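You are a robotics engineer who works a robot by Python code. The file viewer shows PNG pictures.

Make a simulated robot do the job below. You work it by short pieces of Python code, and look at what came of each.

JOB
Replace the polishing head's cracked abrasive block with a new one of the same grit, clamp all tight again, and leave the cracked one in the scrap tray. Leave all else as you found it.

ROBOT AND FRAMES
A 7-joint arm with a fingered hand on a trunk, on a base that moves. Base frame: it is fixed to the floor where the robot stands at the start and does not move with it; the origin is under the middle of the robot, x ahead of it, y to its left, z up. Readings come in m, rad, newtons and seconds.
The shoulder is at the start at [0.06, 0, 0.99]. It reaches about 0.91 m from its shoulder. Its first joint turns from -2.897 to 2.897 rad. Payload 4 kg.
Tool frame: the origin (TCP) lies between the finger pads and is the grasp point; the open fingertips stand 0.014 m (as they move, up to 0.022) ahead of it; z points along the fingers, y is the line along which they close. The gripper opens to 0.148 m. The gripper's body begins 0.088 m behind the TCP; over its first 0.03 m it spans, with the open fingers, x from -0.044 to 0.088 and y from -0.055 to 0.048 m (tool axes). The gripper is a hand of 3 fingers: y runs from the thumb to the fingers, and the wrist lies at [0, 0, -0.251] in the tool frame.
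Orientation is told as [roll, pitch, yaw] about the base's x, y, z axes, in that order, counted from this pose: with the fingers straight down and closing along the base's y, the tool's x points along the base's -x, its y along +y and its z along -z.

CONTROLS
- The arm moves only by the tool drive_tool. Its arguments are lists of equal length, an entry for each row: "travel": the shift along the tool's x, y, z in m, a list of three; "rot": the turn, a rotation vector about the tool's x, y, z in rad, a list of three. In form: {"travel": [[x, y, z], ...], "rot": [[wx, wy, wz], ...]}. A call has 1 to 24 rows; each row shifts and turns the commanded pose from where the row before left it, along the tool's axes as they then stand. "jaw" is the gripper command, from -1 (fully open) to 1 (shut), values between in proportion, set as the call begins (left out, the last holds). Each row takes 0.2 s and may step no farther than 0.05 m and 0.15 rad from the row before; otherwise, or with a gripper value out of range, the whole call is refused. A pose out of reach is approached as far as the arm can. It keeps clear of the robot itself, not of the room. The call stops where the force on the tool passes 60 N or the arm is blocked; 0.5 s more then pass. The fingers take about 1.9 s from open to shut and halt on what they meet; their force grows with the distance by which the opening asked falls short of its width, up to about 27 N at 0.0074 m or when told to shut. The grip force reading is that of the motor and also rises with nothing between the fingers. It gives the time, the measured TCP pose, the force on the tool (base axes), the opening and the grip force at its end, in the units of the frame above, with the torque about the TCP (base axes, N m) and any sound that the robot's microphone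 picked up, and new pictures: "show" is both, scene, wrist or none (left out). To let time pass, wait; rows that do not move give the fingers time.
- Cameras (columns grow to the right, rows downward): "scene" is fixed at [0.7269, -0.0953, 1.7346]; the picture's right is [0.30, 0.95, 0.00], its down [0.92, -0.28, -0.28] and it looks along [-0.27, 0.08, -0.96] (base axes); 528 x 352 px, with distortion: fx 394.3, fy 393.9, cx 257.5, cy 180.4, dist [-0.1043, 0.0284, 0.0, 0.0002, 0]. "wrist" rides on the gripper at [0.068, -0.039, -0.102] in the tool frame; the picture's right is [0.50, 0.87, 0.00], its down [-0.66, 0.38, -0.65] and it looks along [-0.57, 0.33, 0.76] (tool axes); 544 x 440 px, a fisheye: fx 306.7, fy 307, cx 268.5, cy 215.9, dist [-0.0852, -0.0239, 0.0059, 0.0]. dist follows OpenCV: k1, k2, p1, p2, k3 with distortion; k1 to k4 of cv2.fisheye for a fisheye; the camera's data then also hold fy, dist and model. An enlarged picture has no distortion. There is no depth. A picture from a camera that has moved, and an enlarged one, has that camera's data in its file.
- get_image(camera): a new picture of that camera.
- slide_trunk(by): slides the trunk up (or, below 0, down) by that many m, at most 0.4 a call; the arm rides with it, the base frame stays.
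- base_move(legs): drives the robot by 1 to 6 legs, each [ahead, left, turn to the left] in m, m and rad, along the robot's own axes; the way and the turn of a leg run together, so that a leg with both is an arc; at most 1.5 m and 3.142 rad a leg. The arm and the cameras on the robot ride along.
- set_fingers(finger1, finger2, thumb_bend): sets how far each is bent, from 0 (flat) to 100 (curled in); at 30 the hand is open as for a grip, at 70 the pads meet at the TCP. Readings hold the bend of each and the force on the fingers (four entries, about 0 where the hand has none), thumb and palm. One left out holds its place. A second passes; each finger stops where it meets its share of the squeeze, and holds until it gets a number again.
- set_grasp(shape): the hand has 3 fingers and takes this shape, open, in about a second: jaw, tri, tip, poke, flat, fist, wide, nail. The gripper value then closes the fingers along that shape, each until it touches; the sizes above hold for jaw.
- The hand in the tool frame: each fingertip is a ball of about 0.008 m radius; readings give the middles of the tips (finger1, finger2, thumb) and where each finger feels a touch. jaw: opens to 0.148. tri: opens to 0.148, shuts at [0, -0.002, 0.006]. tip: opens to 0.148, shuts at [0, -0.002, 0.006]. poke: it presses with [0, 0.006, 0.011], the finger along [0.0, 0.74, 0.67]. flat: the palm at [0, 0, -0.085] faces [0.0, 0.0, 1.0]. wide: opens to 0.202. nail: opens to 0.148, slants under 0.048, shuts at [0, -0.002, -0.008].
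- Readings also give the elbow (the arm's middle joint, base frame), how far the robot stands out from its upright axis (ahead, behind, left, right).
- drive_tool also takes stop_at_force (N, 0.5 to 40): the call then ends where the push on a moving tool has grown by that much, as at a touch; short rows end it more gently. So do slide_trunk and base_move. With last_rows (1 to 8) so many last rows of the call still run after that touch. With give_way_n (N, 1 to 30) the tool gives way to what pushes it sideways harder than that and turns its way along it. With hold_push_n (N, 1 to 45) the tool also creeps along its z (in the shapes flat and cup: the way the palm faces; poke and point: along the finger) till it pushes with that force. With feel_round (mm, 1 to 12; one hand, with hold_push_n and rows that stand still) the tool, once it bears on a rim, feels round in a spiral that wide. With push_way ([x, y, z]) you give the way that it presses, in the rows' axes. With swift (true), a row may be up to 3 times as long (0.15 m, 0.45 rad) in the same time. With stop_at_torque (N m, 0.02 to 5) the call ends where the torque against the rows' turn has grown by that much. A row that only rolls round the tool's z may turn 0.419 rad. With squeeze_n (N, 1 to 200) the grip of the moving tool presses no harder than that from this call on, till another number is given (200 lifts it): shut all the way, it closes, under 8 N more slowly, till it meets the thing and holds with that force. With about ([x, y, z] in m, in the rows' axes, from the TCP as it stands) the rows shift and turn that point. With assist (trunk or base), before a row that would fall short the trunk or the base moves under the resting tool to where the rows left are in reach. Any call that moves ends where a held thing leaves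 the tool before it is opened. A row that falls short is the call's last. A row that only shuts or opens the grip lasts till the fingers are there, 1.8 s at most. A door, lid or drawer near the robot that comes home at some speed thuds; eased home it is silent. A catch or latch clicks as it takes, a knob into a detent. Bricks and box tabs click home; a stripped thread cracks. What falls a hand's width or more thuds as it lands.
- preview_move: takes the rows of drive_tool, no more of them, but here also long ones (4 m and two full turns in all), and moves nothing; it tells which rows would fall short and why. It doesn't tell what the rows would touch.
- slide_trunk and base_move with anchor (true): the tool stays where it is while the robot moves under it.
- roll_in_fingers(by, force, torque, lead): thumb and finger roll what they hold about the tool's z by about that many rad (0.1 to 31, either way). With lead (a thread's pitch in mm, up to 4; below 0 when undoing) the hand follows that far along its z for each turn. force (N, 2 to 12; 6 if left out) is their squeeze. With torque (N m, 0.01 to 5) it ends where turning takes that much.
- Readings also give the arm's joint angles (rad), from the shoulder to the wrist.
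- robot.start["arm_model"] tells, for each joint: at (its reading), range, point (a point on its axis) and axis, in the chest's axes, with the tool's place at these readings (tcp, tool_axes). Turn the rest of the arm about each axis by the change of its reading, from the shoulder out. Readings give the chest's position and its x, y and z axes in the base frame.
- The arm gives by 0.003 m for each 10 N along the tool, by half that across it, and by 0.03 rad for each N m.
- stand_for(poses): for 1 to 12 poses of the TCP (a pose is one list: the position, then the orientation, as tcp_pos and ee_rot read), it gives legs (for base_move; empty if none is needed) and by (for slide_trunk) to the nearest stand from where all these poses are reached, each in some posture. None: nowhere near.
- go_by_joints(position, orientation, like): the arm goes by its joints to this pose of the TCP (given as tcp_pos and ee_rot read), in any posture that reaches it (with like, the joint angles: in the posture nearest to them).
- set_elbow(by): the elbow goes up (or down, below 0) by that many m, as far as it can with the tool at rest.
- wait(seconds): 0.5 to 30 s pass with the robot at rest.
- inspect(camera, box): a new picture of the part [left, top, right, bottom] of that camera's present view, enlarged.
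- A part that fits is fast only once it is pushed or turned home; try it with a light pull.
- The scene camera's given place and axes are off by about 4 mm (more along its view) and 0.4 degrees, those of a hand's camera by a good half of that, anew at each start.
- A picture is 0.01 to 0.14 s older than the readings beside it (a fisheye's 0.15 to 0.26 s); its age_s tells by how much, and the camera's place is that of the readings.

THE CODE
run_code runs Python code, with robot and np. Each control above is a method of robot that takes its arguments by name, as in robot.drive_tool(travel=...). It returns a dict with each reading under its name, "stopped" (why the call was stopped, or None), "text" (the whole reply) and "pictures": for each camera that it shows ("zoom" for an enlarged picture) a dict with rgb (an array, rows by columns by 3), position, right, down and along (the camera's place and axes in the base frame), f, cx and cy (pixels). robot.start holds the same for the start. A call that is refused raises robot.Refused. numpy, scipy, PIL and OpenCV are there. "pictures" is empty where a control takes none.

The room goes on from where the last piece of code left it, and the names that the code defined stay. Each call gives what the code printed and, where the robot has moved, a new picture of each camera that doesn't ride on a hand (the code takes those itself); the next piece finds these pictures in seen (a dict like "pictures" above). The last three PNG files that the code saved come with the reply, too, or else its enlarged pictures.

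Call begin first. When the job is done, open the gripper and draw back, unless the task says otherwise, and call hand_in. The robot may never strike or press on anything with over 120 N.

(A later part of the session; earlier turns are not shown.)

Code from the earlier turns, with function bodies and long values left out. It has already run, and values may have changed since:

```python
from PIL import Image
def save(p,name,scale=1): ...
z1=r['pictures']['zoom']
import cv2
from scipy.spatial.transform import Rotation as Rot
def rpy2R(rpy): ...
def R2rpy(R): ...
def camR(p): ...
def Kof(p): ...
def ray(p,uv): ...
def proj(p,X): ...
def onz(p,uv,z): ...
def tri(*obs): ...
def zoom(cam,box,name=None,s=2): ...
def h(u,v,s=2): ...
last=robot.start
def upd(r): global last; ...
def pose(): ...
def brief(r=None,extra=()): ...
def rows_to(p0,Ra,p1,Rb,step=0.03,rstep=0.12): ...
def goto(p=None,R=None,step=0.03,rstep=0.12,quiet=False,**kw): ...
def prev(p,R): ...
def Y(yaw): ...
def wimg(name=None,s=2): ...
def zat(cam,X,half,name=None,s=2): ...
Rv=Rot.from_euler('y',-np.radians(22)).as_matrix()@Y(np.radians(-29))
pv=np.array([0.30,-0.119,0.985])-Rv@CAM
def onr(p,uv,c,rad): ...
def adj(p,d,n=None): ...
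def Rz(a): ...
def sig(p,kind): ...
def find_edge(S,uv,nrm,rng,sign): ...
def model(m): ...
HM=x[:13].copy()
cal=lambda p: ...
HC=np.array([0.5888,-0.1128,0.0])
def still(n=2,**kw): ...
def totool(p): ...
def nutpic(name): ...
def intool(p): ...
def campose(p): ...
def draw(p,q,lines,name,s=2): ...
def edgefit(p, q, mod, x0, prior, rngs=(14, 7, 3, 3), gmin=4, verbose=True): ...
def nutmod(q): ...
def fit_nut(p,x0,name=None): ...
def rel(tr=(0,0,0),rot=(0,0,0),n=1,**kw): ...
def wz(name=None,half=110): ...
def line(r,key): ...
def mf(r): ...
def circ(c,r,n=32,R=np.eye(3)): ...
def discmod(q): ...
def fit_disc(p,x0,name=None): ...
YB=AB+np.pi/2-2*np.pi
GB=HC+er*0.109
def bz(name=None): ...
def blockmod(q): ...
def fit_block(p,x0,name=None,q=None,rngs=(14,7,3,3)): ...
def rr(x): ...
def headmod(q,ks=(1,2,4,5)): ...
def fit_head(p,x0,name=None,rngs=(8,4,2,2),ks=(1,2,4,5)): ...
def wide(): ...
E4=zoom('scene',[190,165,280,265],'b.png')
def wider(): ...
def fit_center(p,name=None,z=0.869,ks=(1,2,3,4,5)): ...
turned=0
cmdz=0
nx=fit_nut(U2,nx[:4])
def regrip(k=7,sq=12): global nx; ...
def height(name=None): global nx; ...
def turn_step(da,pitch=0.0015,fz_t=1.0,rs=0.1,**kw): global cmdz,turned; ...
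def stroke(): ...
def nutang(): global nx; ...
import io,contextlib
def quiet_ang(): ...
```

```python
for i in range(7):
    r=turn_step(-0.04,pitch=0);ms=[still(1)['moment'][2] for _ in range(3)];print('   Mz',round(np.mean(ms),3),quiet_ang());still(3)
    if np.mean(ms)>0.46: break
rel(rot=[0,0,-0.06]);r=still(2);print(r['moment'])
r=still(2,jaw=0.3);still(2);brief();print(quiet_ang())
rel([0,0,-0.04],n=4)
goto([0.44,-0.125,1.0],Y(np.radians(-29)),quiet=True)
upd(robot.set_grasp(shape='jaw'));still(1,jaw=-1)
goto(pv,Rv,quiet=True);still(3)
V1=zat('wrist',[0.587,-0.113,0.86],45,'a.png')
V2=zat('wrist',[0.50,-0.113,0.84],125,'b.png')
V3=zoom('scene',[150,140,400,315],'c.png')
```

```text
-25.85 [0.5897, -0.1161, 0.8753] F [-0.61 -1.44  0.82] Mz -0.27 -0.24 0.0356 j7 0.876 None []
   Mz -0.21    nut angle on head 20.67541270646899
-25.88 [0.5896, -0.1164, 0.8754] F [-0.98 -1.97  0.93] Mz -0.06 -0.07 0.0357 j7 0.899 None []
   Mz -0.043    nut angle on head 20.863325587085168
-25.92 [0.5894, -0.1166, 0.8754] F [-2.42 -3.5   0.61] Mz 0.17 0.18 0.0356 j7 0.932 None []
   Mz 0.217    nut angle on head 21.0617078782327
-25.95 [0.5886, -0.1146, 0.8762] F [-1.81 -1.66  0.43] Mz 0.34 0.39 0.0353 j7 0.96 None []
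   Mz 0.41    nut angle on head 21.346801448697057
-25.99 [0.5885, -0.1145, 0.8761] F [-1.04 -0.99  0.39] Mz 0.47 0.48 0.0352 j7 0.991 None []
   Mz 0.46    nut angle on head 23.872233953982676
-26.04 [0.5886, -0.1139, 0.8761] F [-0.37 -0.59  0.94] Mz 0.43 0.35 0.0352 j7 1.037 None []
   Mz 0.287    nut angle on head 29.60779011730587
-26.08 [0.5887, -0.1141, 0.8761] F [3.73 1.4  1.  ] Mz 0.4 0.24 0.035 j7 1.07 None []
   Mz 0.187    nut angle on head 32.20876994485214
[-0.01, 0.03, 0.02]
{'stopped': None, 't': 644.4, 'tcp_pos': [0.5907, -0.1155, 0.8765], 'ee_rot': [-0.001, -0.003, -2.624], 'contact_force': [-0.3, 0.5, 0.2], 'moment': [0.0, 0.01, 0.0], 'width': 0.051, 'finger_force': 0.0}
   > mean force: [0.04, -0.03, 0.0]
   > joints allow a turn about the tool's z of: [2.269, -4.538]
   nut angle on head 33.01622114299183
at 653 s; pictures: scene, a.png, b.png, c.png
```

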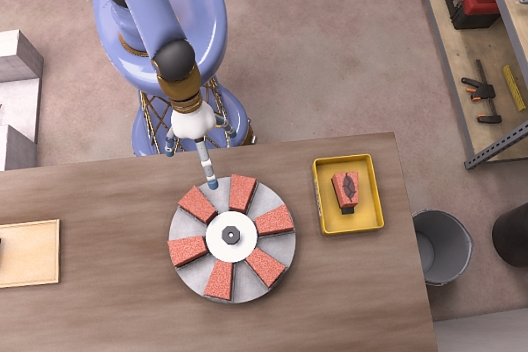

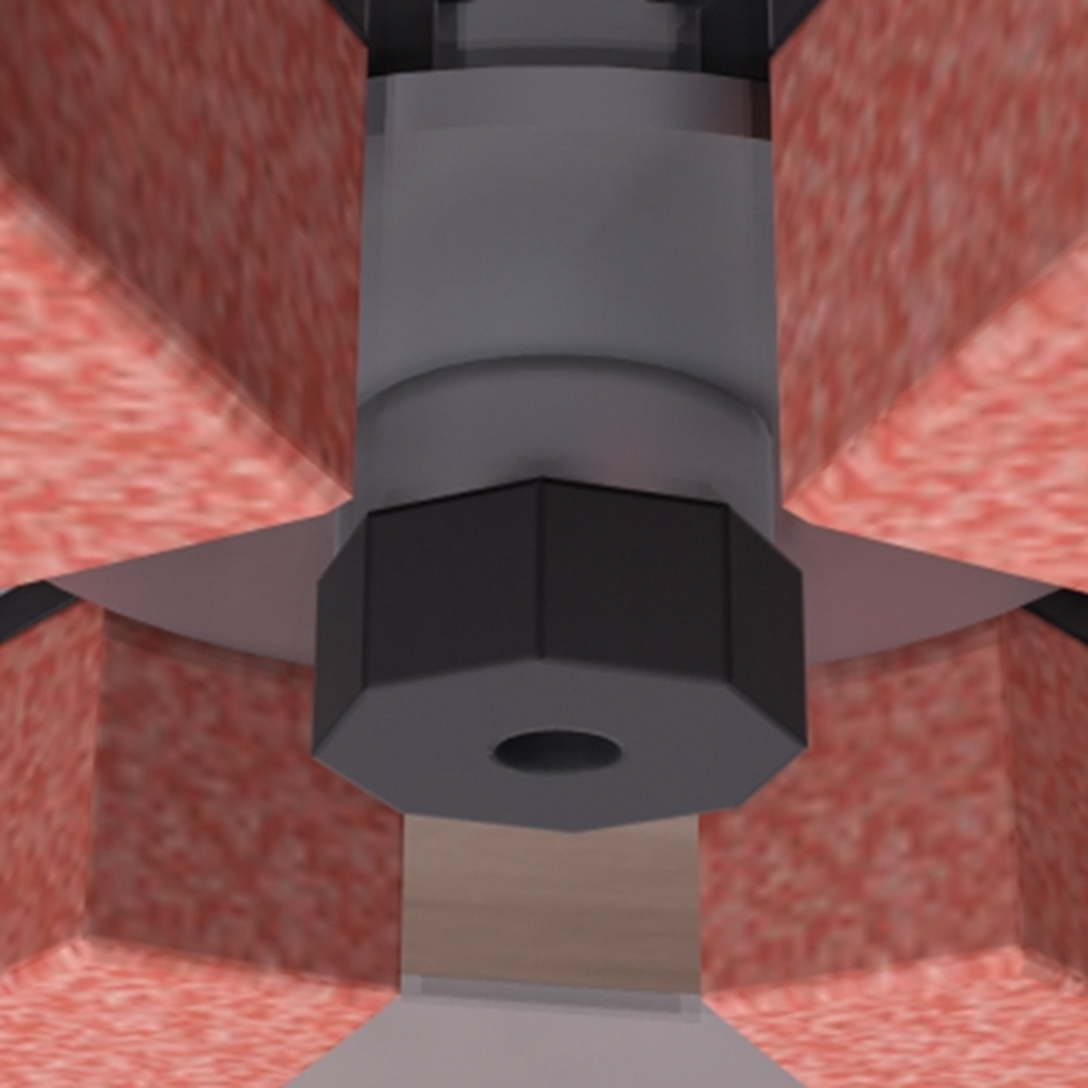

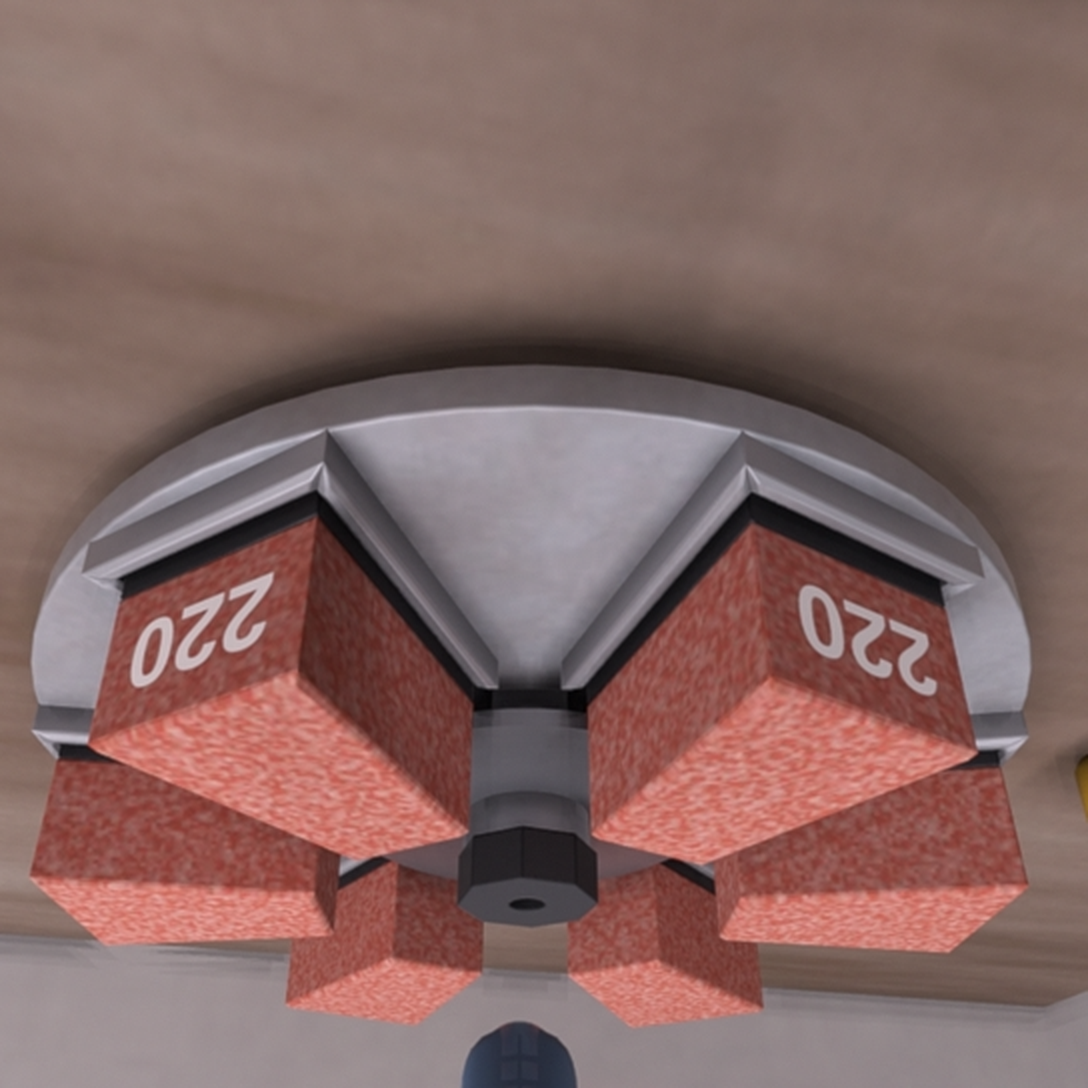

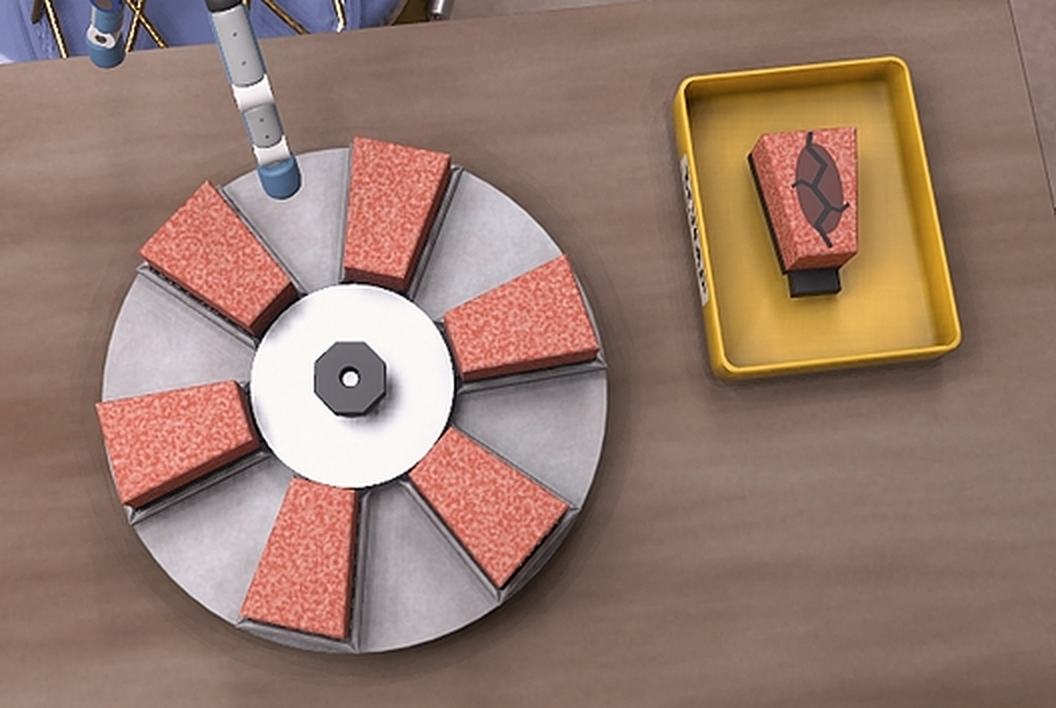

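```python
E5=zoom('scene',[190,165,280,265],'a.png')
dd=np.clip(np.abs(E5['rgb'].astype(int)-E4['rgb'])*3,0,255).astype(np.uint8);Image.fromarray(dd).resize((1056,708)).save('b.png')
Z5=zoom('scene',[155,160,315,315])
g0=cv2.cvtColor(z1['rgb'],cv2.COLOR_RGB2GRAY).astype(np.float32);g1=cv2.cvtColor(Z5['rgb'],cv2.COLOR_RGB2GRAY).astype(np.float32)
for k in range(6):
    a=HM[5]+k*np.pi/3;X=HC+0.1*np.array([np.cos(a),np.sin(a),0])+[0,0,0.8815];u,v=proj(z1,X)[0].astype(int)
    t=g0[v-14:v+14,u-14:u+14];m=cv2.matchTemplate(g1[v-26:v+26,u-26:u+26],t,cv2.TM_CCOEFF_NORMED);m=cv2.resize(m,None,fx=8,fy=8,interpolation=cv2.INTER_CUBIC);_,mx,_,loc=cv2.minMaxLoc(m)
    du=(np.array(loc)+.5)/8-.5-12;d=onz(z1,np.array([u,v])+du,0.8815)-onz(z1,(u,v),0.8815);print(k,round(mx,2),d*1000,'tangential mm',1000*d@[-np.sin(a),np.cos(a),0])
dd=np.clip(np.abs(Z5['rgb'].astype(int)-z1['rgb'])*3,0,255).astype(np.uint8);Image.fromarray(dd).resize((1056,708)).save('c.png')
```

```text
0 0.98 [-0.2479 -0.6032  0.    ] tangential mm -0.3890462231947525
1 0.93 [ 0.5918 -0.3838  0.    ] tangential mm -0.5848014179271956
2 0.14 [-10.7913   8.2365   0.    ] tangential mm -1.980038049788108
3 0.99 [0.2134 0.9002 0.    ] tangential mm -0.6613545042122813
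4 0.94 [-0.5877  0.7048  0.    ] tangential mm -0.5749008105747723
5 0.97 [-1.3823  0.3283  0.    ] tangential mm -0.3821509536129269
at 653 s; pictures: a.png, b.png, c.png
```

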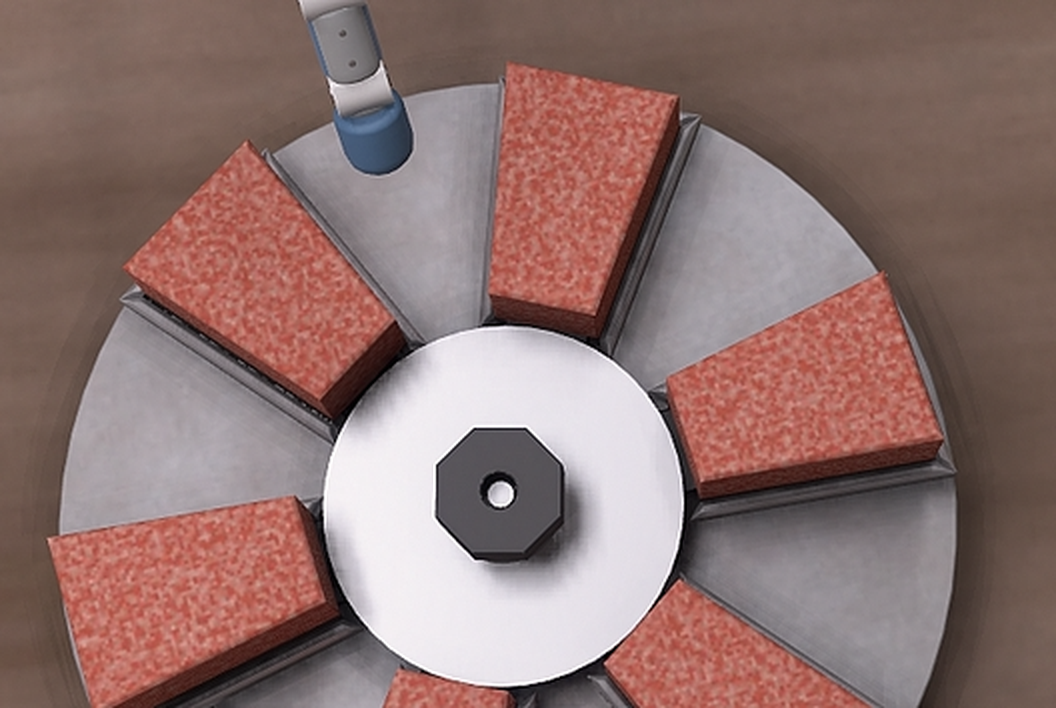

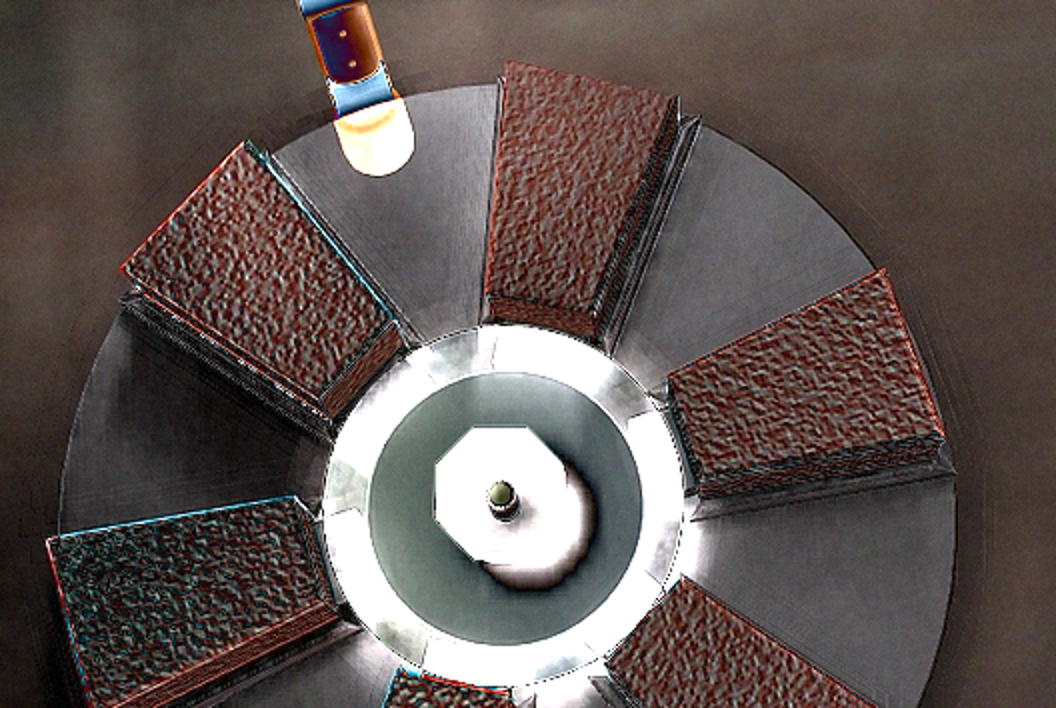

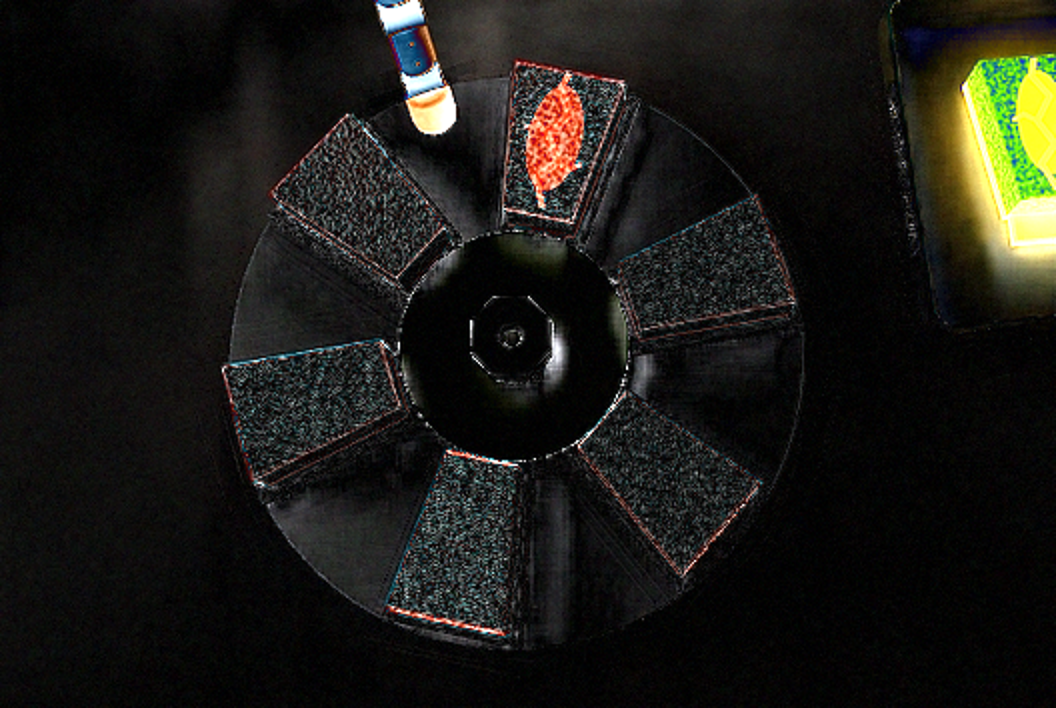

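```python
KNOWN=('t:','tcp_pos','ee_rot','contact_force','moment','width','finger_force','shape','bend','finger forces','fingertips','joint angles','elbow','trunk travel','robot x','stands out','chest ','mean force','touch','joints allow')
def upd(r):
    global last
    last=r
    for l in r['text'].split('\n'):
        if not l.startswith(KNOWN): print('   !!',l)
    return r
goto([0.44,-0.125,1.0],Y(np.radians(-29)),quiet=True)
upd(robot.set_grasp(shape='tip'));still(1,jaw=0.3)
YT=np.radians(29.3+90-270)
goto([HC[0],HC[1],0.93],Y(YT),quiet=True)
goto([HC[0],HC[1],0.877],Y(YT),step=0.006,stop_at_force=3,quiet=True);still(3)
nx=fit_nut(wz(None,130),[0,0,0,0])
rel([nx[0]+0.0001,nx[1]-0.0004,nx[2]+0.0012],rot=[0,0,float(np.clip(nx[3],-.14,.14))])
r=still(8,jaw=1,squeeze_n=200);r=still(3);print(mf(r),r['moment']);height();print(quiet_ang())
for i in range(3):
    rel([0,0,-0.001]);r=still(4);print('pull',mf(r),r['tcp_pos'])
height()
rel([0,0,0.003]);r=still(4);print(mf(r))
def mz(): return round(float(np.mean([still(1)['moment'][2] for _ in range(3)])),3)
for da in (0.02,0.02,-0.04,-0.02,-0.02,-0.02):
    r=turn_step(da,pitch=0,fz_t=0);print('   Mz',mz(),quiet_ang());still(3)
```

```text
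fit n 95 inl 91
nut in tool [-0.0002  0.0022 -0.0012] ang 1.5 tilt [0.0131 0.0086]
[-0.53 -0.26  0.09] [0.04, 0.01, 0.0]
   fit n 245 inl 176
pocket in tool [-0.0585 -0.0914 -0.0063] rot [ 0.0079  0.0083 -0.5699]
axis point in tool [0.0004 0.0003 0.0068] axis [ 0.0057 -0.0098  0.9999]
   fit n 94 inl 87
nut in tool [ 0.0004  0.0004 -0.002 ] ang 0.1 tilt [0.0145 0.0094]
nut top z 0.877747812452646
   nut angle on head 32.748347989350606
pull [-1.62 -0.47 -3.37] [0.5883, -0.1146, 0.8762]
pull [-2.43 -0.55 -6.26] [0.5883, -0.1146, 0.8764]
pull [-2.47 -0.91 -8.81] [0.5883, -0.113, 0.8761]
   fit n 248 inl 171
pocket in tool [-0.0587 -0.0917 -0.0057] rot [ 0.0082  0.01   -0.5681]
axis point in tool [0.     0.     0.0073] axis [ 0.0072 -0.0106  0.9999]
   fit n 93 inl 89
nut in tool [ 0.      0.0001 -0.0015] ang 0.3 tilt [0.0163 0.0106]
nut top z 0.8777842456371343
[-2.96 -0.83 -2.53]
-26.06 [0.5887, -0.1129, 0.8758] F [-3.34 -1.66 -0.8 ] Mz 0.0 -0.02 0.0365 j7 1.056 None []
   Mz -0.027    nut angle on head 32.77778019882346
-26.04 [0.5887, -0.1129, 0.8757] F [-3.18 -0.27 -0.07] Mz -0.13 -0.14 0.0363 j7 1.042 None []
   Mz -0.187    nut angle on head 32.39925527526627
-26.08 [0.5881, -0.1133, 0.8757] F [-2.43 -0.91  0.  ] Mz -0.08 -0.07 0.0363 j7 1.077 None []
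   Mz -0.043    nut angle on head 32.28607321442227
-26.09 [0.5879, -0.1139, 0.8768] F [-0.22 -1.34  0.1 ] Mz 0.0 0.06 0.0368 j7 1.089 None []
   Mz 0.04    nut angle on head 32.81626502182009
-26.11 [0.588, -0.1139, 0.8767] F [-1.63 -1.31 -0.15] Mz 0.2 0.17 0.0364 j7 1.101 None []
   Mz 0.19    nut angle on head 32.739437970673976
-26.13 [0.5877, -0.1139, 0.8766] F [ 0.78 -1.87  0.  ] Mz 0.21 0.29 0.0365 j7 1.119 None []
   Mz 0.26    nut angle on head 33.023313935367526
at 700 s; pictures: scene, 747_zoom.png, 754_zoom.png, 755_zoom.png
```

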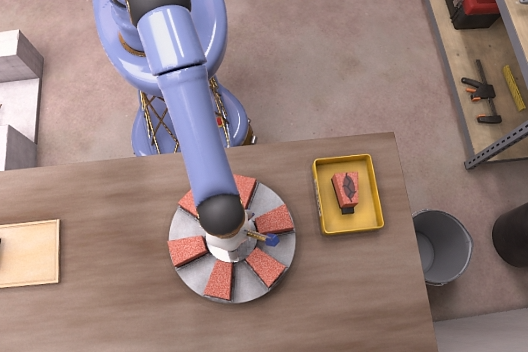

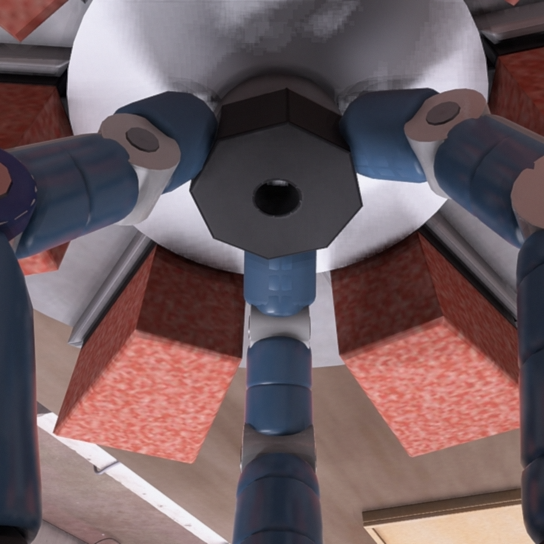

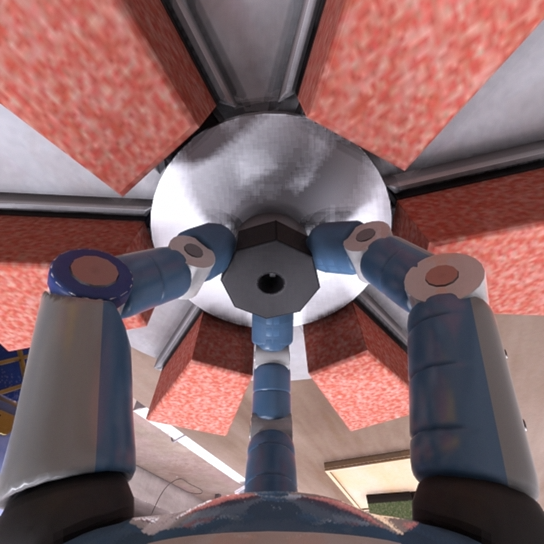

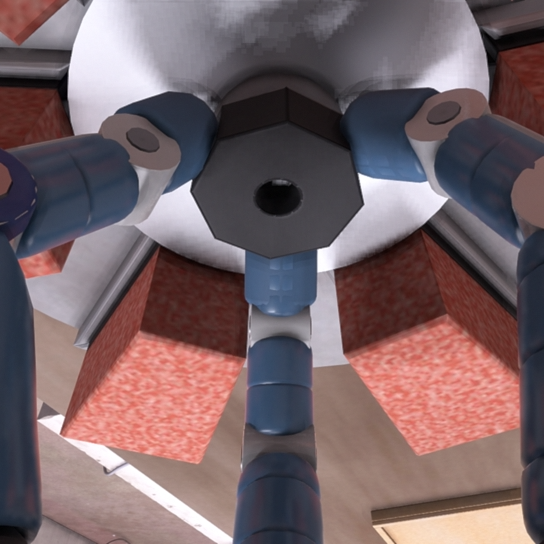

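```python
for i in range(3):
    r=turn_step(-0.018,pitch=0,fz_t=0);m=mz();print('   Mz',m,quiet_ang());still(3)
    if m>0.36: break
rel(rot=[0,0,-0.055]);r=still(2);print(r['moment'])
still(2,jaw=0.3);still(2);print(quiet_ang())
rel([0,0,-0.06],n=5)
upd(robot.set_grasp(shape='tri'))
goto(GB+[0,0,0.94],Y(YB),jaw=-0.05,quiet=True)
goto(GB+[0,0,0.869],Y(YB),step=0.006,stop_at_force=3,quiet=True);still(3)
M0=wide();M1=bz('a.png');hx=fit_head(M0,[0,0,-0.012,0,0,0]);bx=fit_block(M1,hx)
```

```text
-26.15 [0.5878, -0.1139, 0.8767] F [-0.83 -1.09 -0.09] Mz 0.35 0.34 0.0365 j7 1.131 None []
   Mz 0.36    nut angle on head 33.405249910199785
-26.16 [0.5878, -0.1138, 0.8766] F [ 1.57 -1.15  0.14] Mz 0.4 0.36 0.0365 j7 1.145 None []
   Mz 0.367    nut angle on head 35.0905511557203
[-0.04, 0.03, 0.23]
   nut angle on head 34.82536888676712
   fit n 186 inl 151
pocket in tool [ 0.0021  0.0023 -0.0119] rot [ 0.0011 -0.0068  0.0074]
   fit n 97 inl 84
block in tool [ 0.0018  0.0031 -0.0132] rot [ 0.0078  0.0061 -0.0036]
at 718 s; pictures: scene, a.png
```

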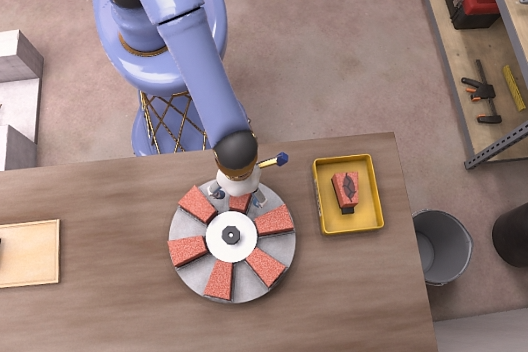

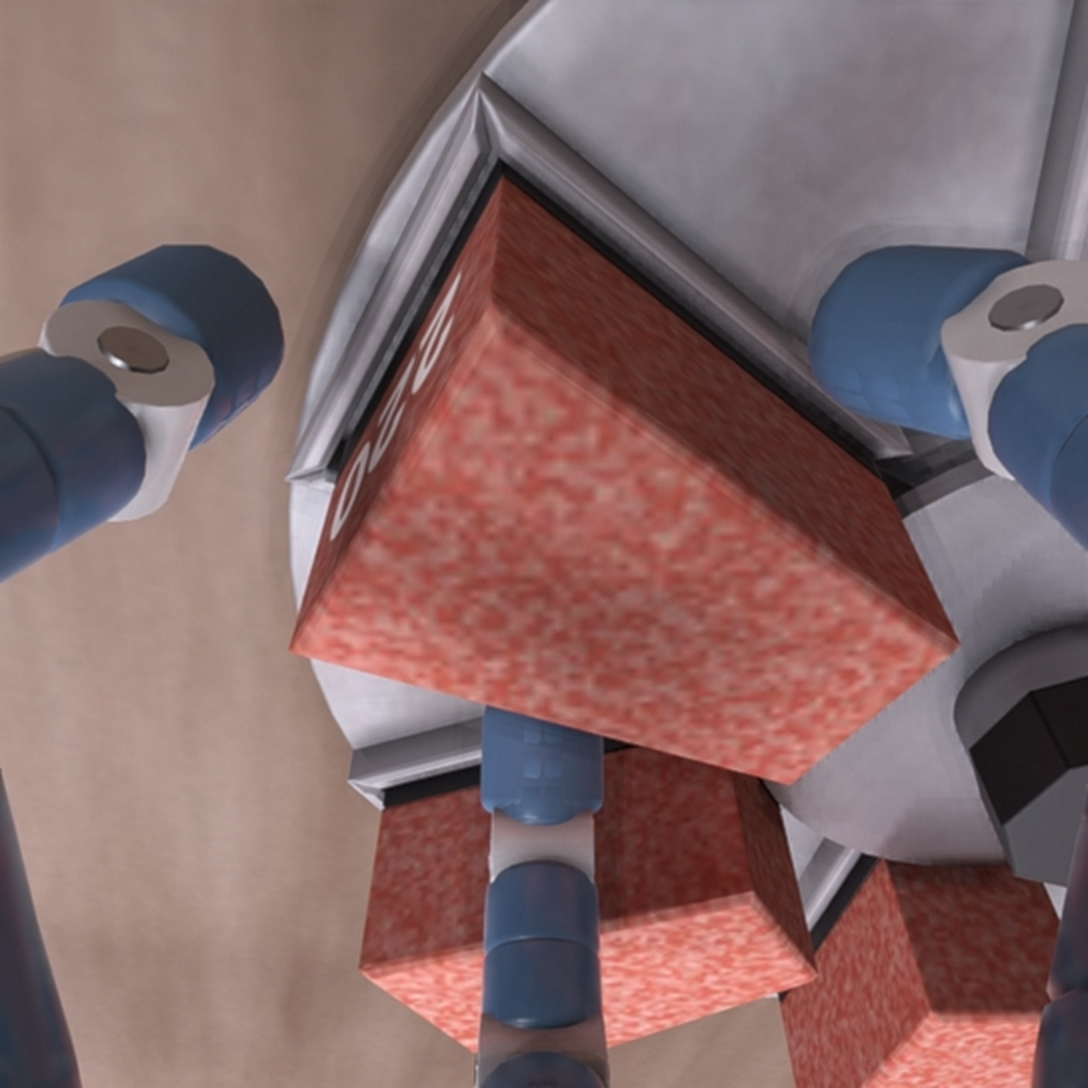

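```python
rel([bx[0],bx[1]-0.001,0]);still(2)
r=still(6,jaw=1,squeeze_n=12);r=still(3);print(mf(r))
def relblock():
    global hx,bx
    b=io.StringIO()
    with contextlib.redirect_stdout(b):
        hx=fit_head(wide(),hx);bx=fit_block(bz(),bx)
    print('   block minus pocket',bx[:3]-hx[:3],bx[3:]-hx[3:])
hx[:2]-=[bx[0],bx[1]-0.001];bx[:2]=[0,0.001];relblock()
n=0
for i in range(4):
    rel([0,0,-0.0008]);n+=1;r=still(4);print('pull',mf(r),r['moment']);relblock()
    if mf(r)[2]<-5.5: break
rel([0,0,0.0008*n+0.0005]);r=still(4);print(mf(r))
still(2,jaw=-0.05);still(2);relblock()
goto(GB+[0,0,0.96],Y(YB),step=0.015,quiet=True)
upd(robot.set_grasp(shape='jaw'));still(1,jaw=-1)
goto([0.40,-0.13,1.0],Y(np.radians(-29)),quiet=True);still(3)
V4=zat('wrist',[0.57,-0.113,0.85],110,'a.png')
goto([0.30,-0.36,1.05],Y(np.radians(-40)),quiet=True);still(3);brief()
V5=zoom('scene',[150,140,400,315],'b.png');wimg('c.png')
```

```text
[-2.45  1.22 -0.03]
   block minus pocket [-0.0011  0.0005 -0.0009] [ 0.0007  0.0155 -0.019 ]
pull [-2.85  0.76 -0.14] [0.03, 0.04, -0.03]
   block minus pocket [-0.0007  0.0005 -0.0009] [ 0.003   0.0119 -0.0169]
pull [-2.34  1.52 -0.5 ] [-0.01, 0.07, -0.05]
   block minus pocket [-0.0009  0.0005 -0.0011] [ 0.0041  0.012  -0.0204]
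pull [-2.84  0.98 -2.53] [0.03, 0.04, 0.0]
   block minus pocket [-0.0009  0.0007 -0.0012] [ 0.0072  0.0135 -0.019 ]
pull [-2.44  1.22 -2.39] [0.02, 0.11, -0.04]
   block minus pocket [-0.0011  0.0008 -0.0011] [ 0.0066  0.0148 -0.0192]
[-1.43  2.02  0.11]
   block minus pocket [-0.0014  0.0005 -0.0011] [ 0.0045  0.0162 -0.0214]
{'stopped': None, 't': 740.1, 'tcp_pos': [0.3018, -0.3627, 1.0501], 'ee_rot': [0.003, -0.002, -0.692], 'contact_force': [0.1, 0.3, -0.1], 'moment': [0.01, 0.01, 0.01], 'width': 0.1471, 'finger_force': 0.0}
   > mean force: [0.17, -0.13, -0.33]
   > joints allow a turn about the tool's z of: [4.363, -1.396]
at 740 s; pictures: scene, a.png, b.png, c.png
```

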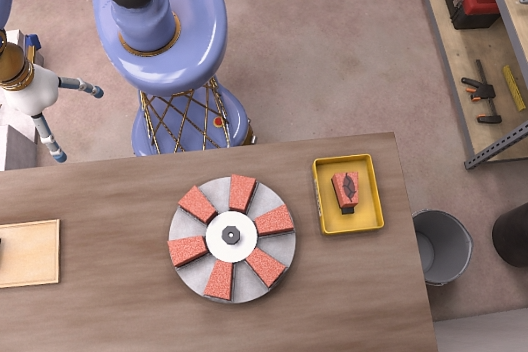

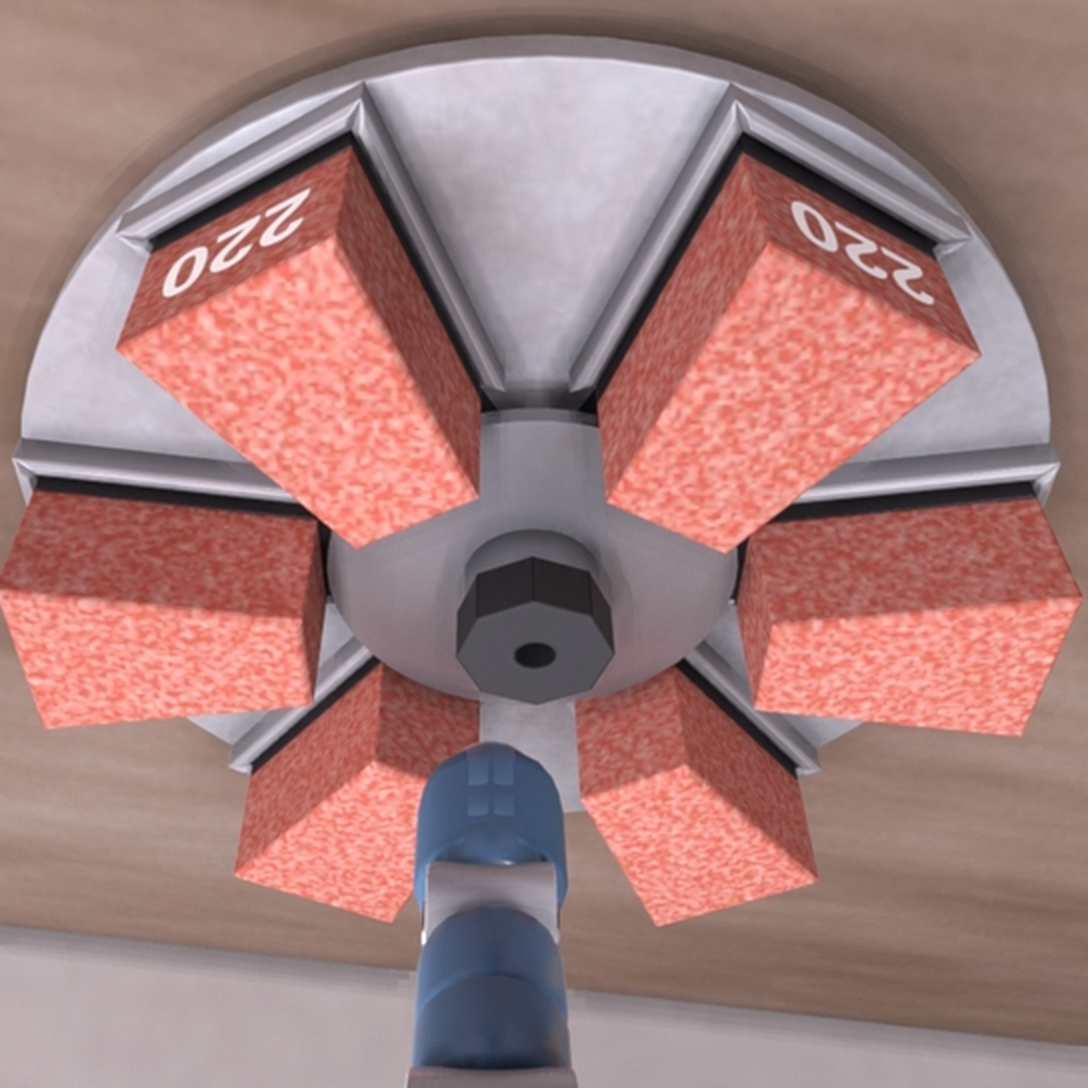

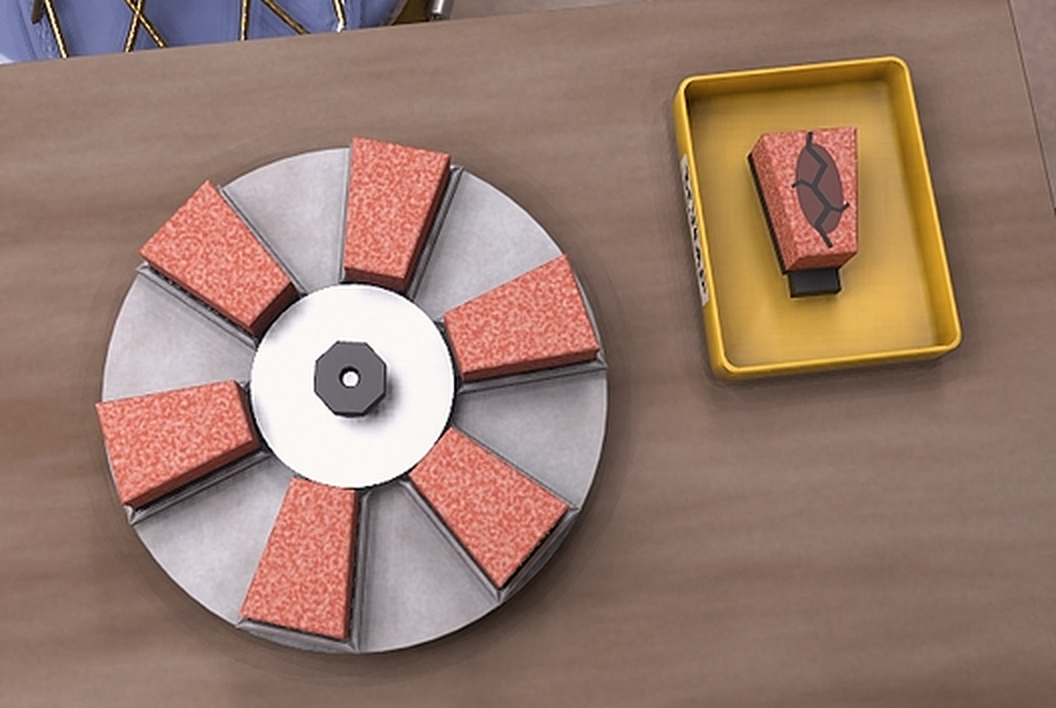

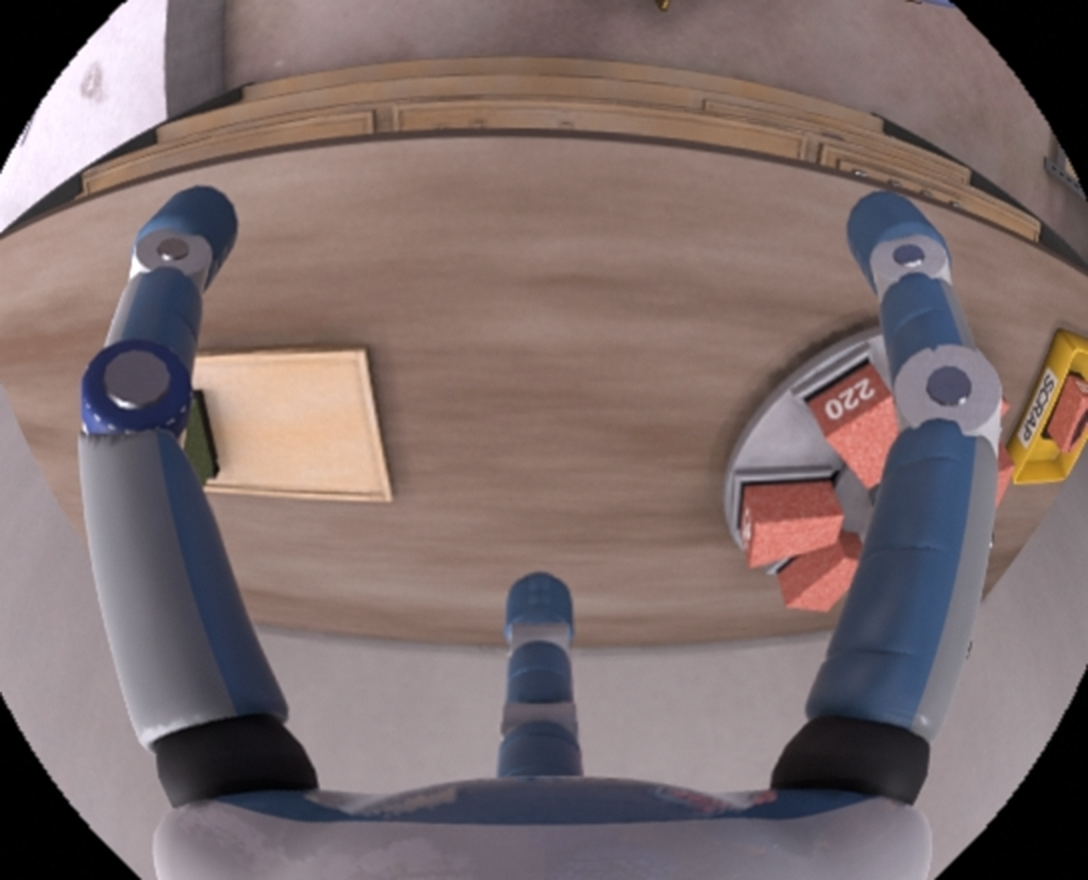

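Request:
hand_in()

```text
Handed in.
```

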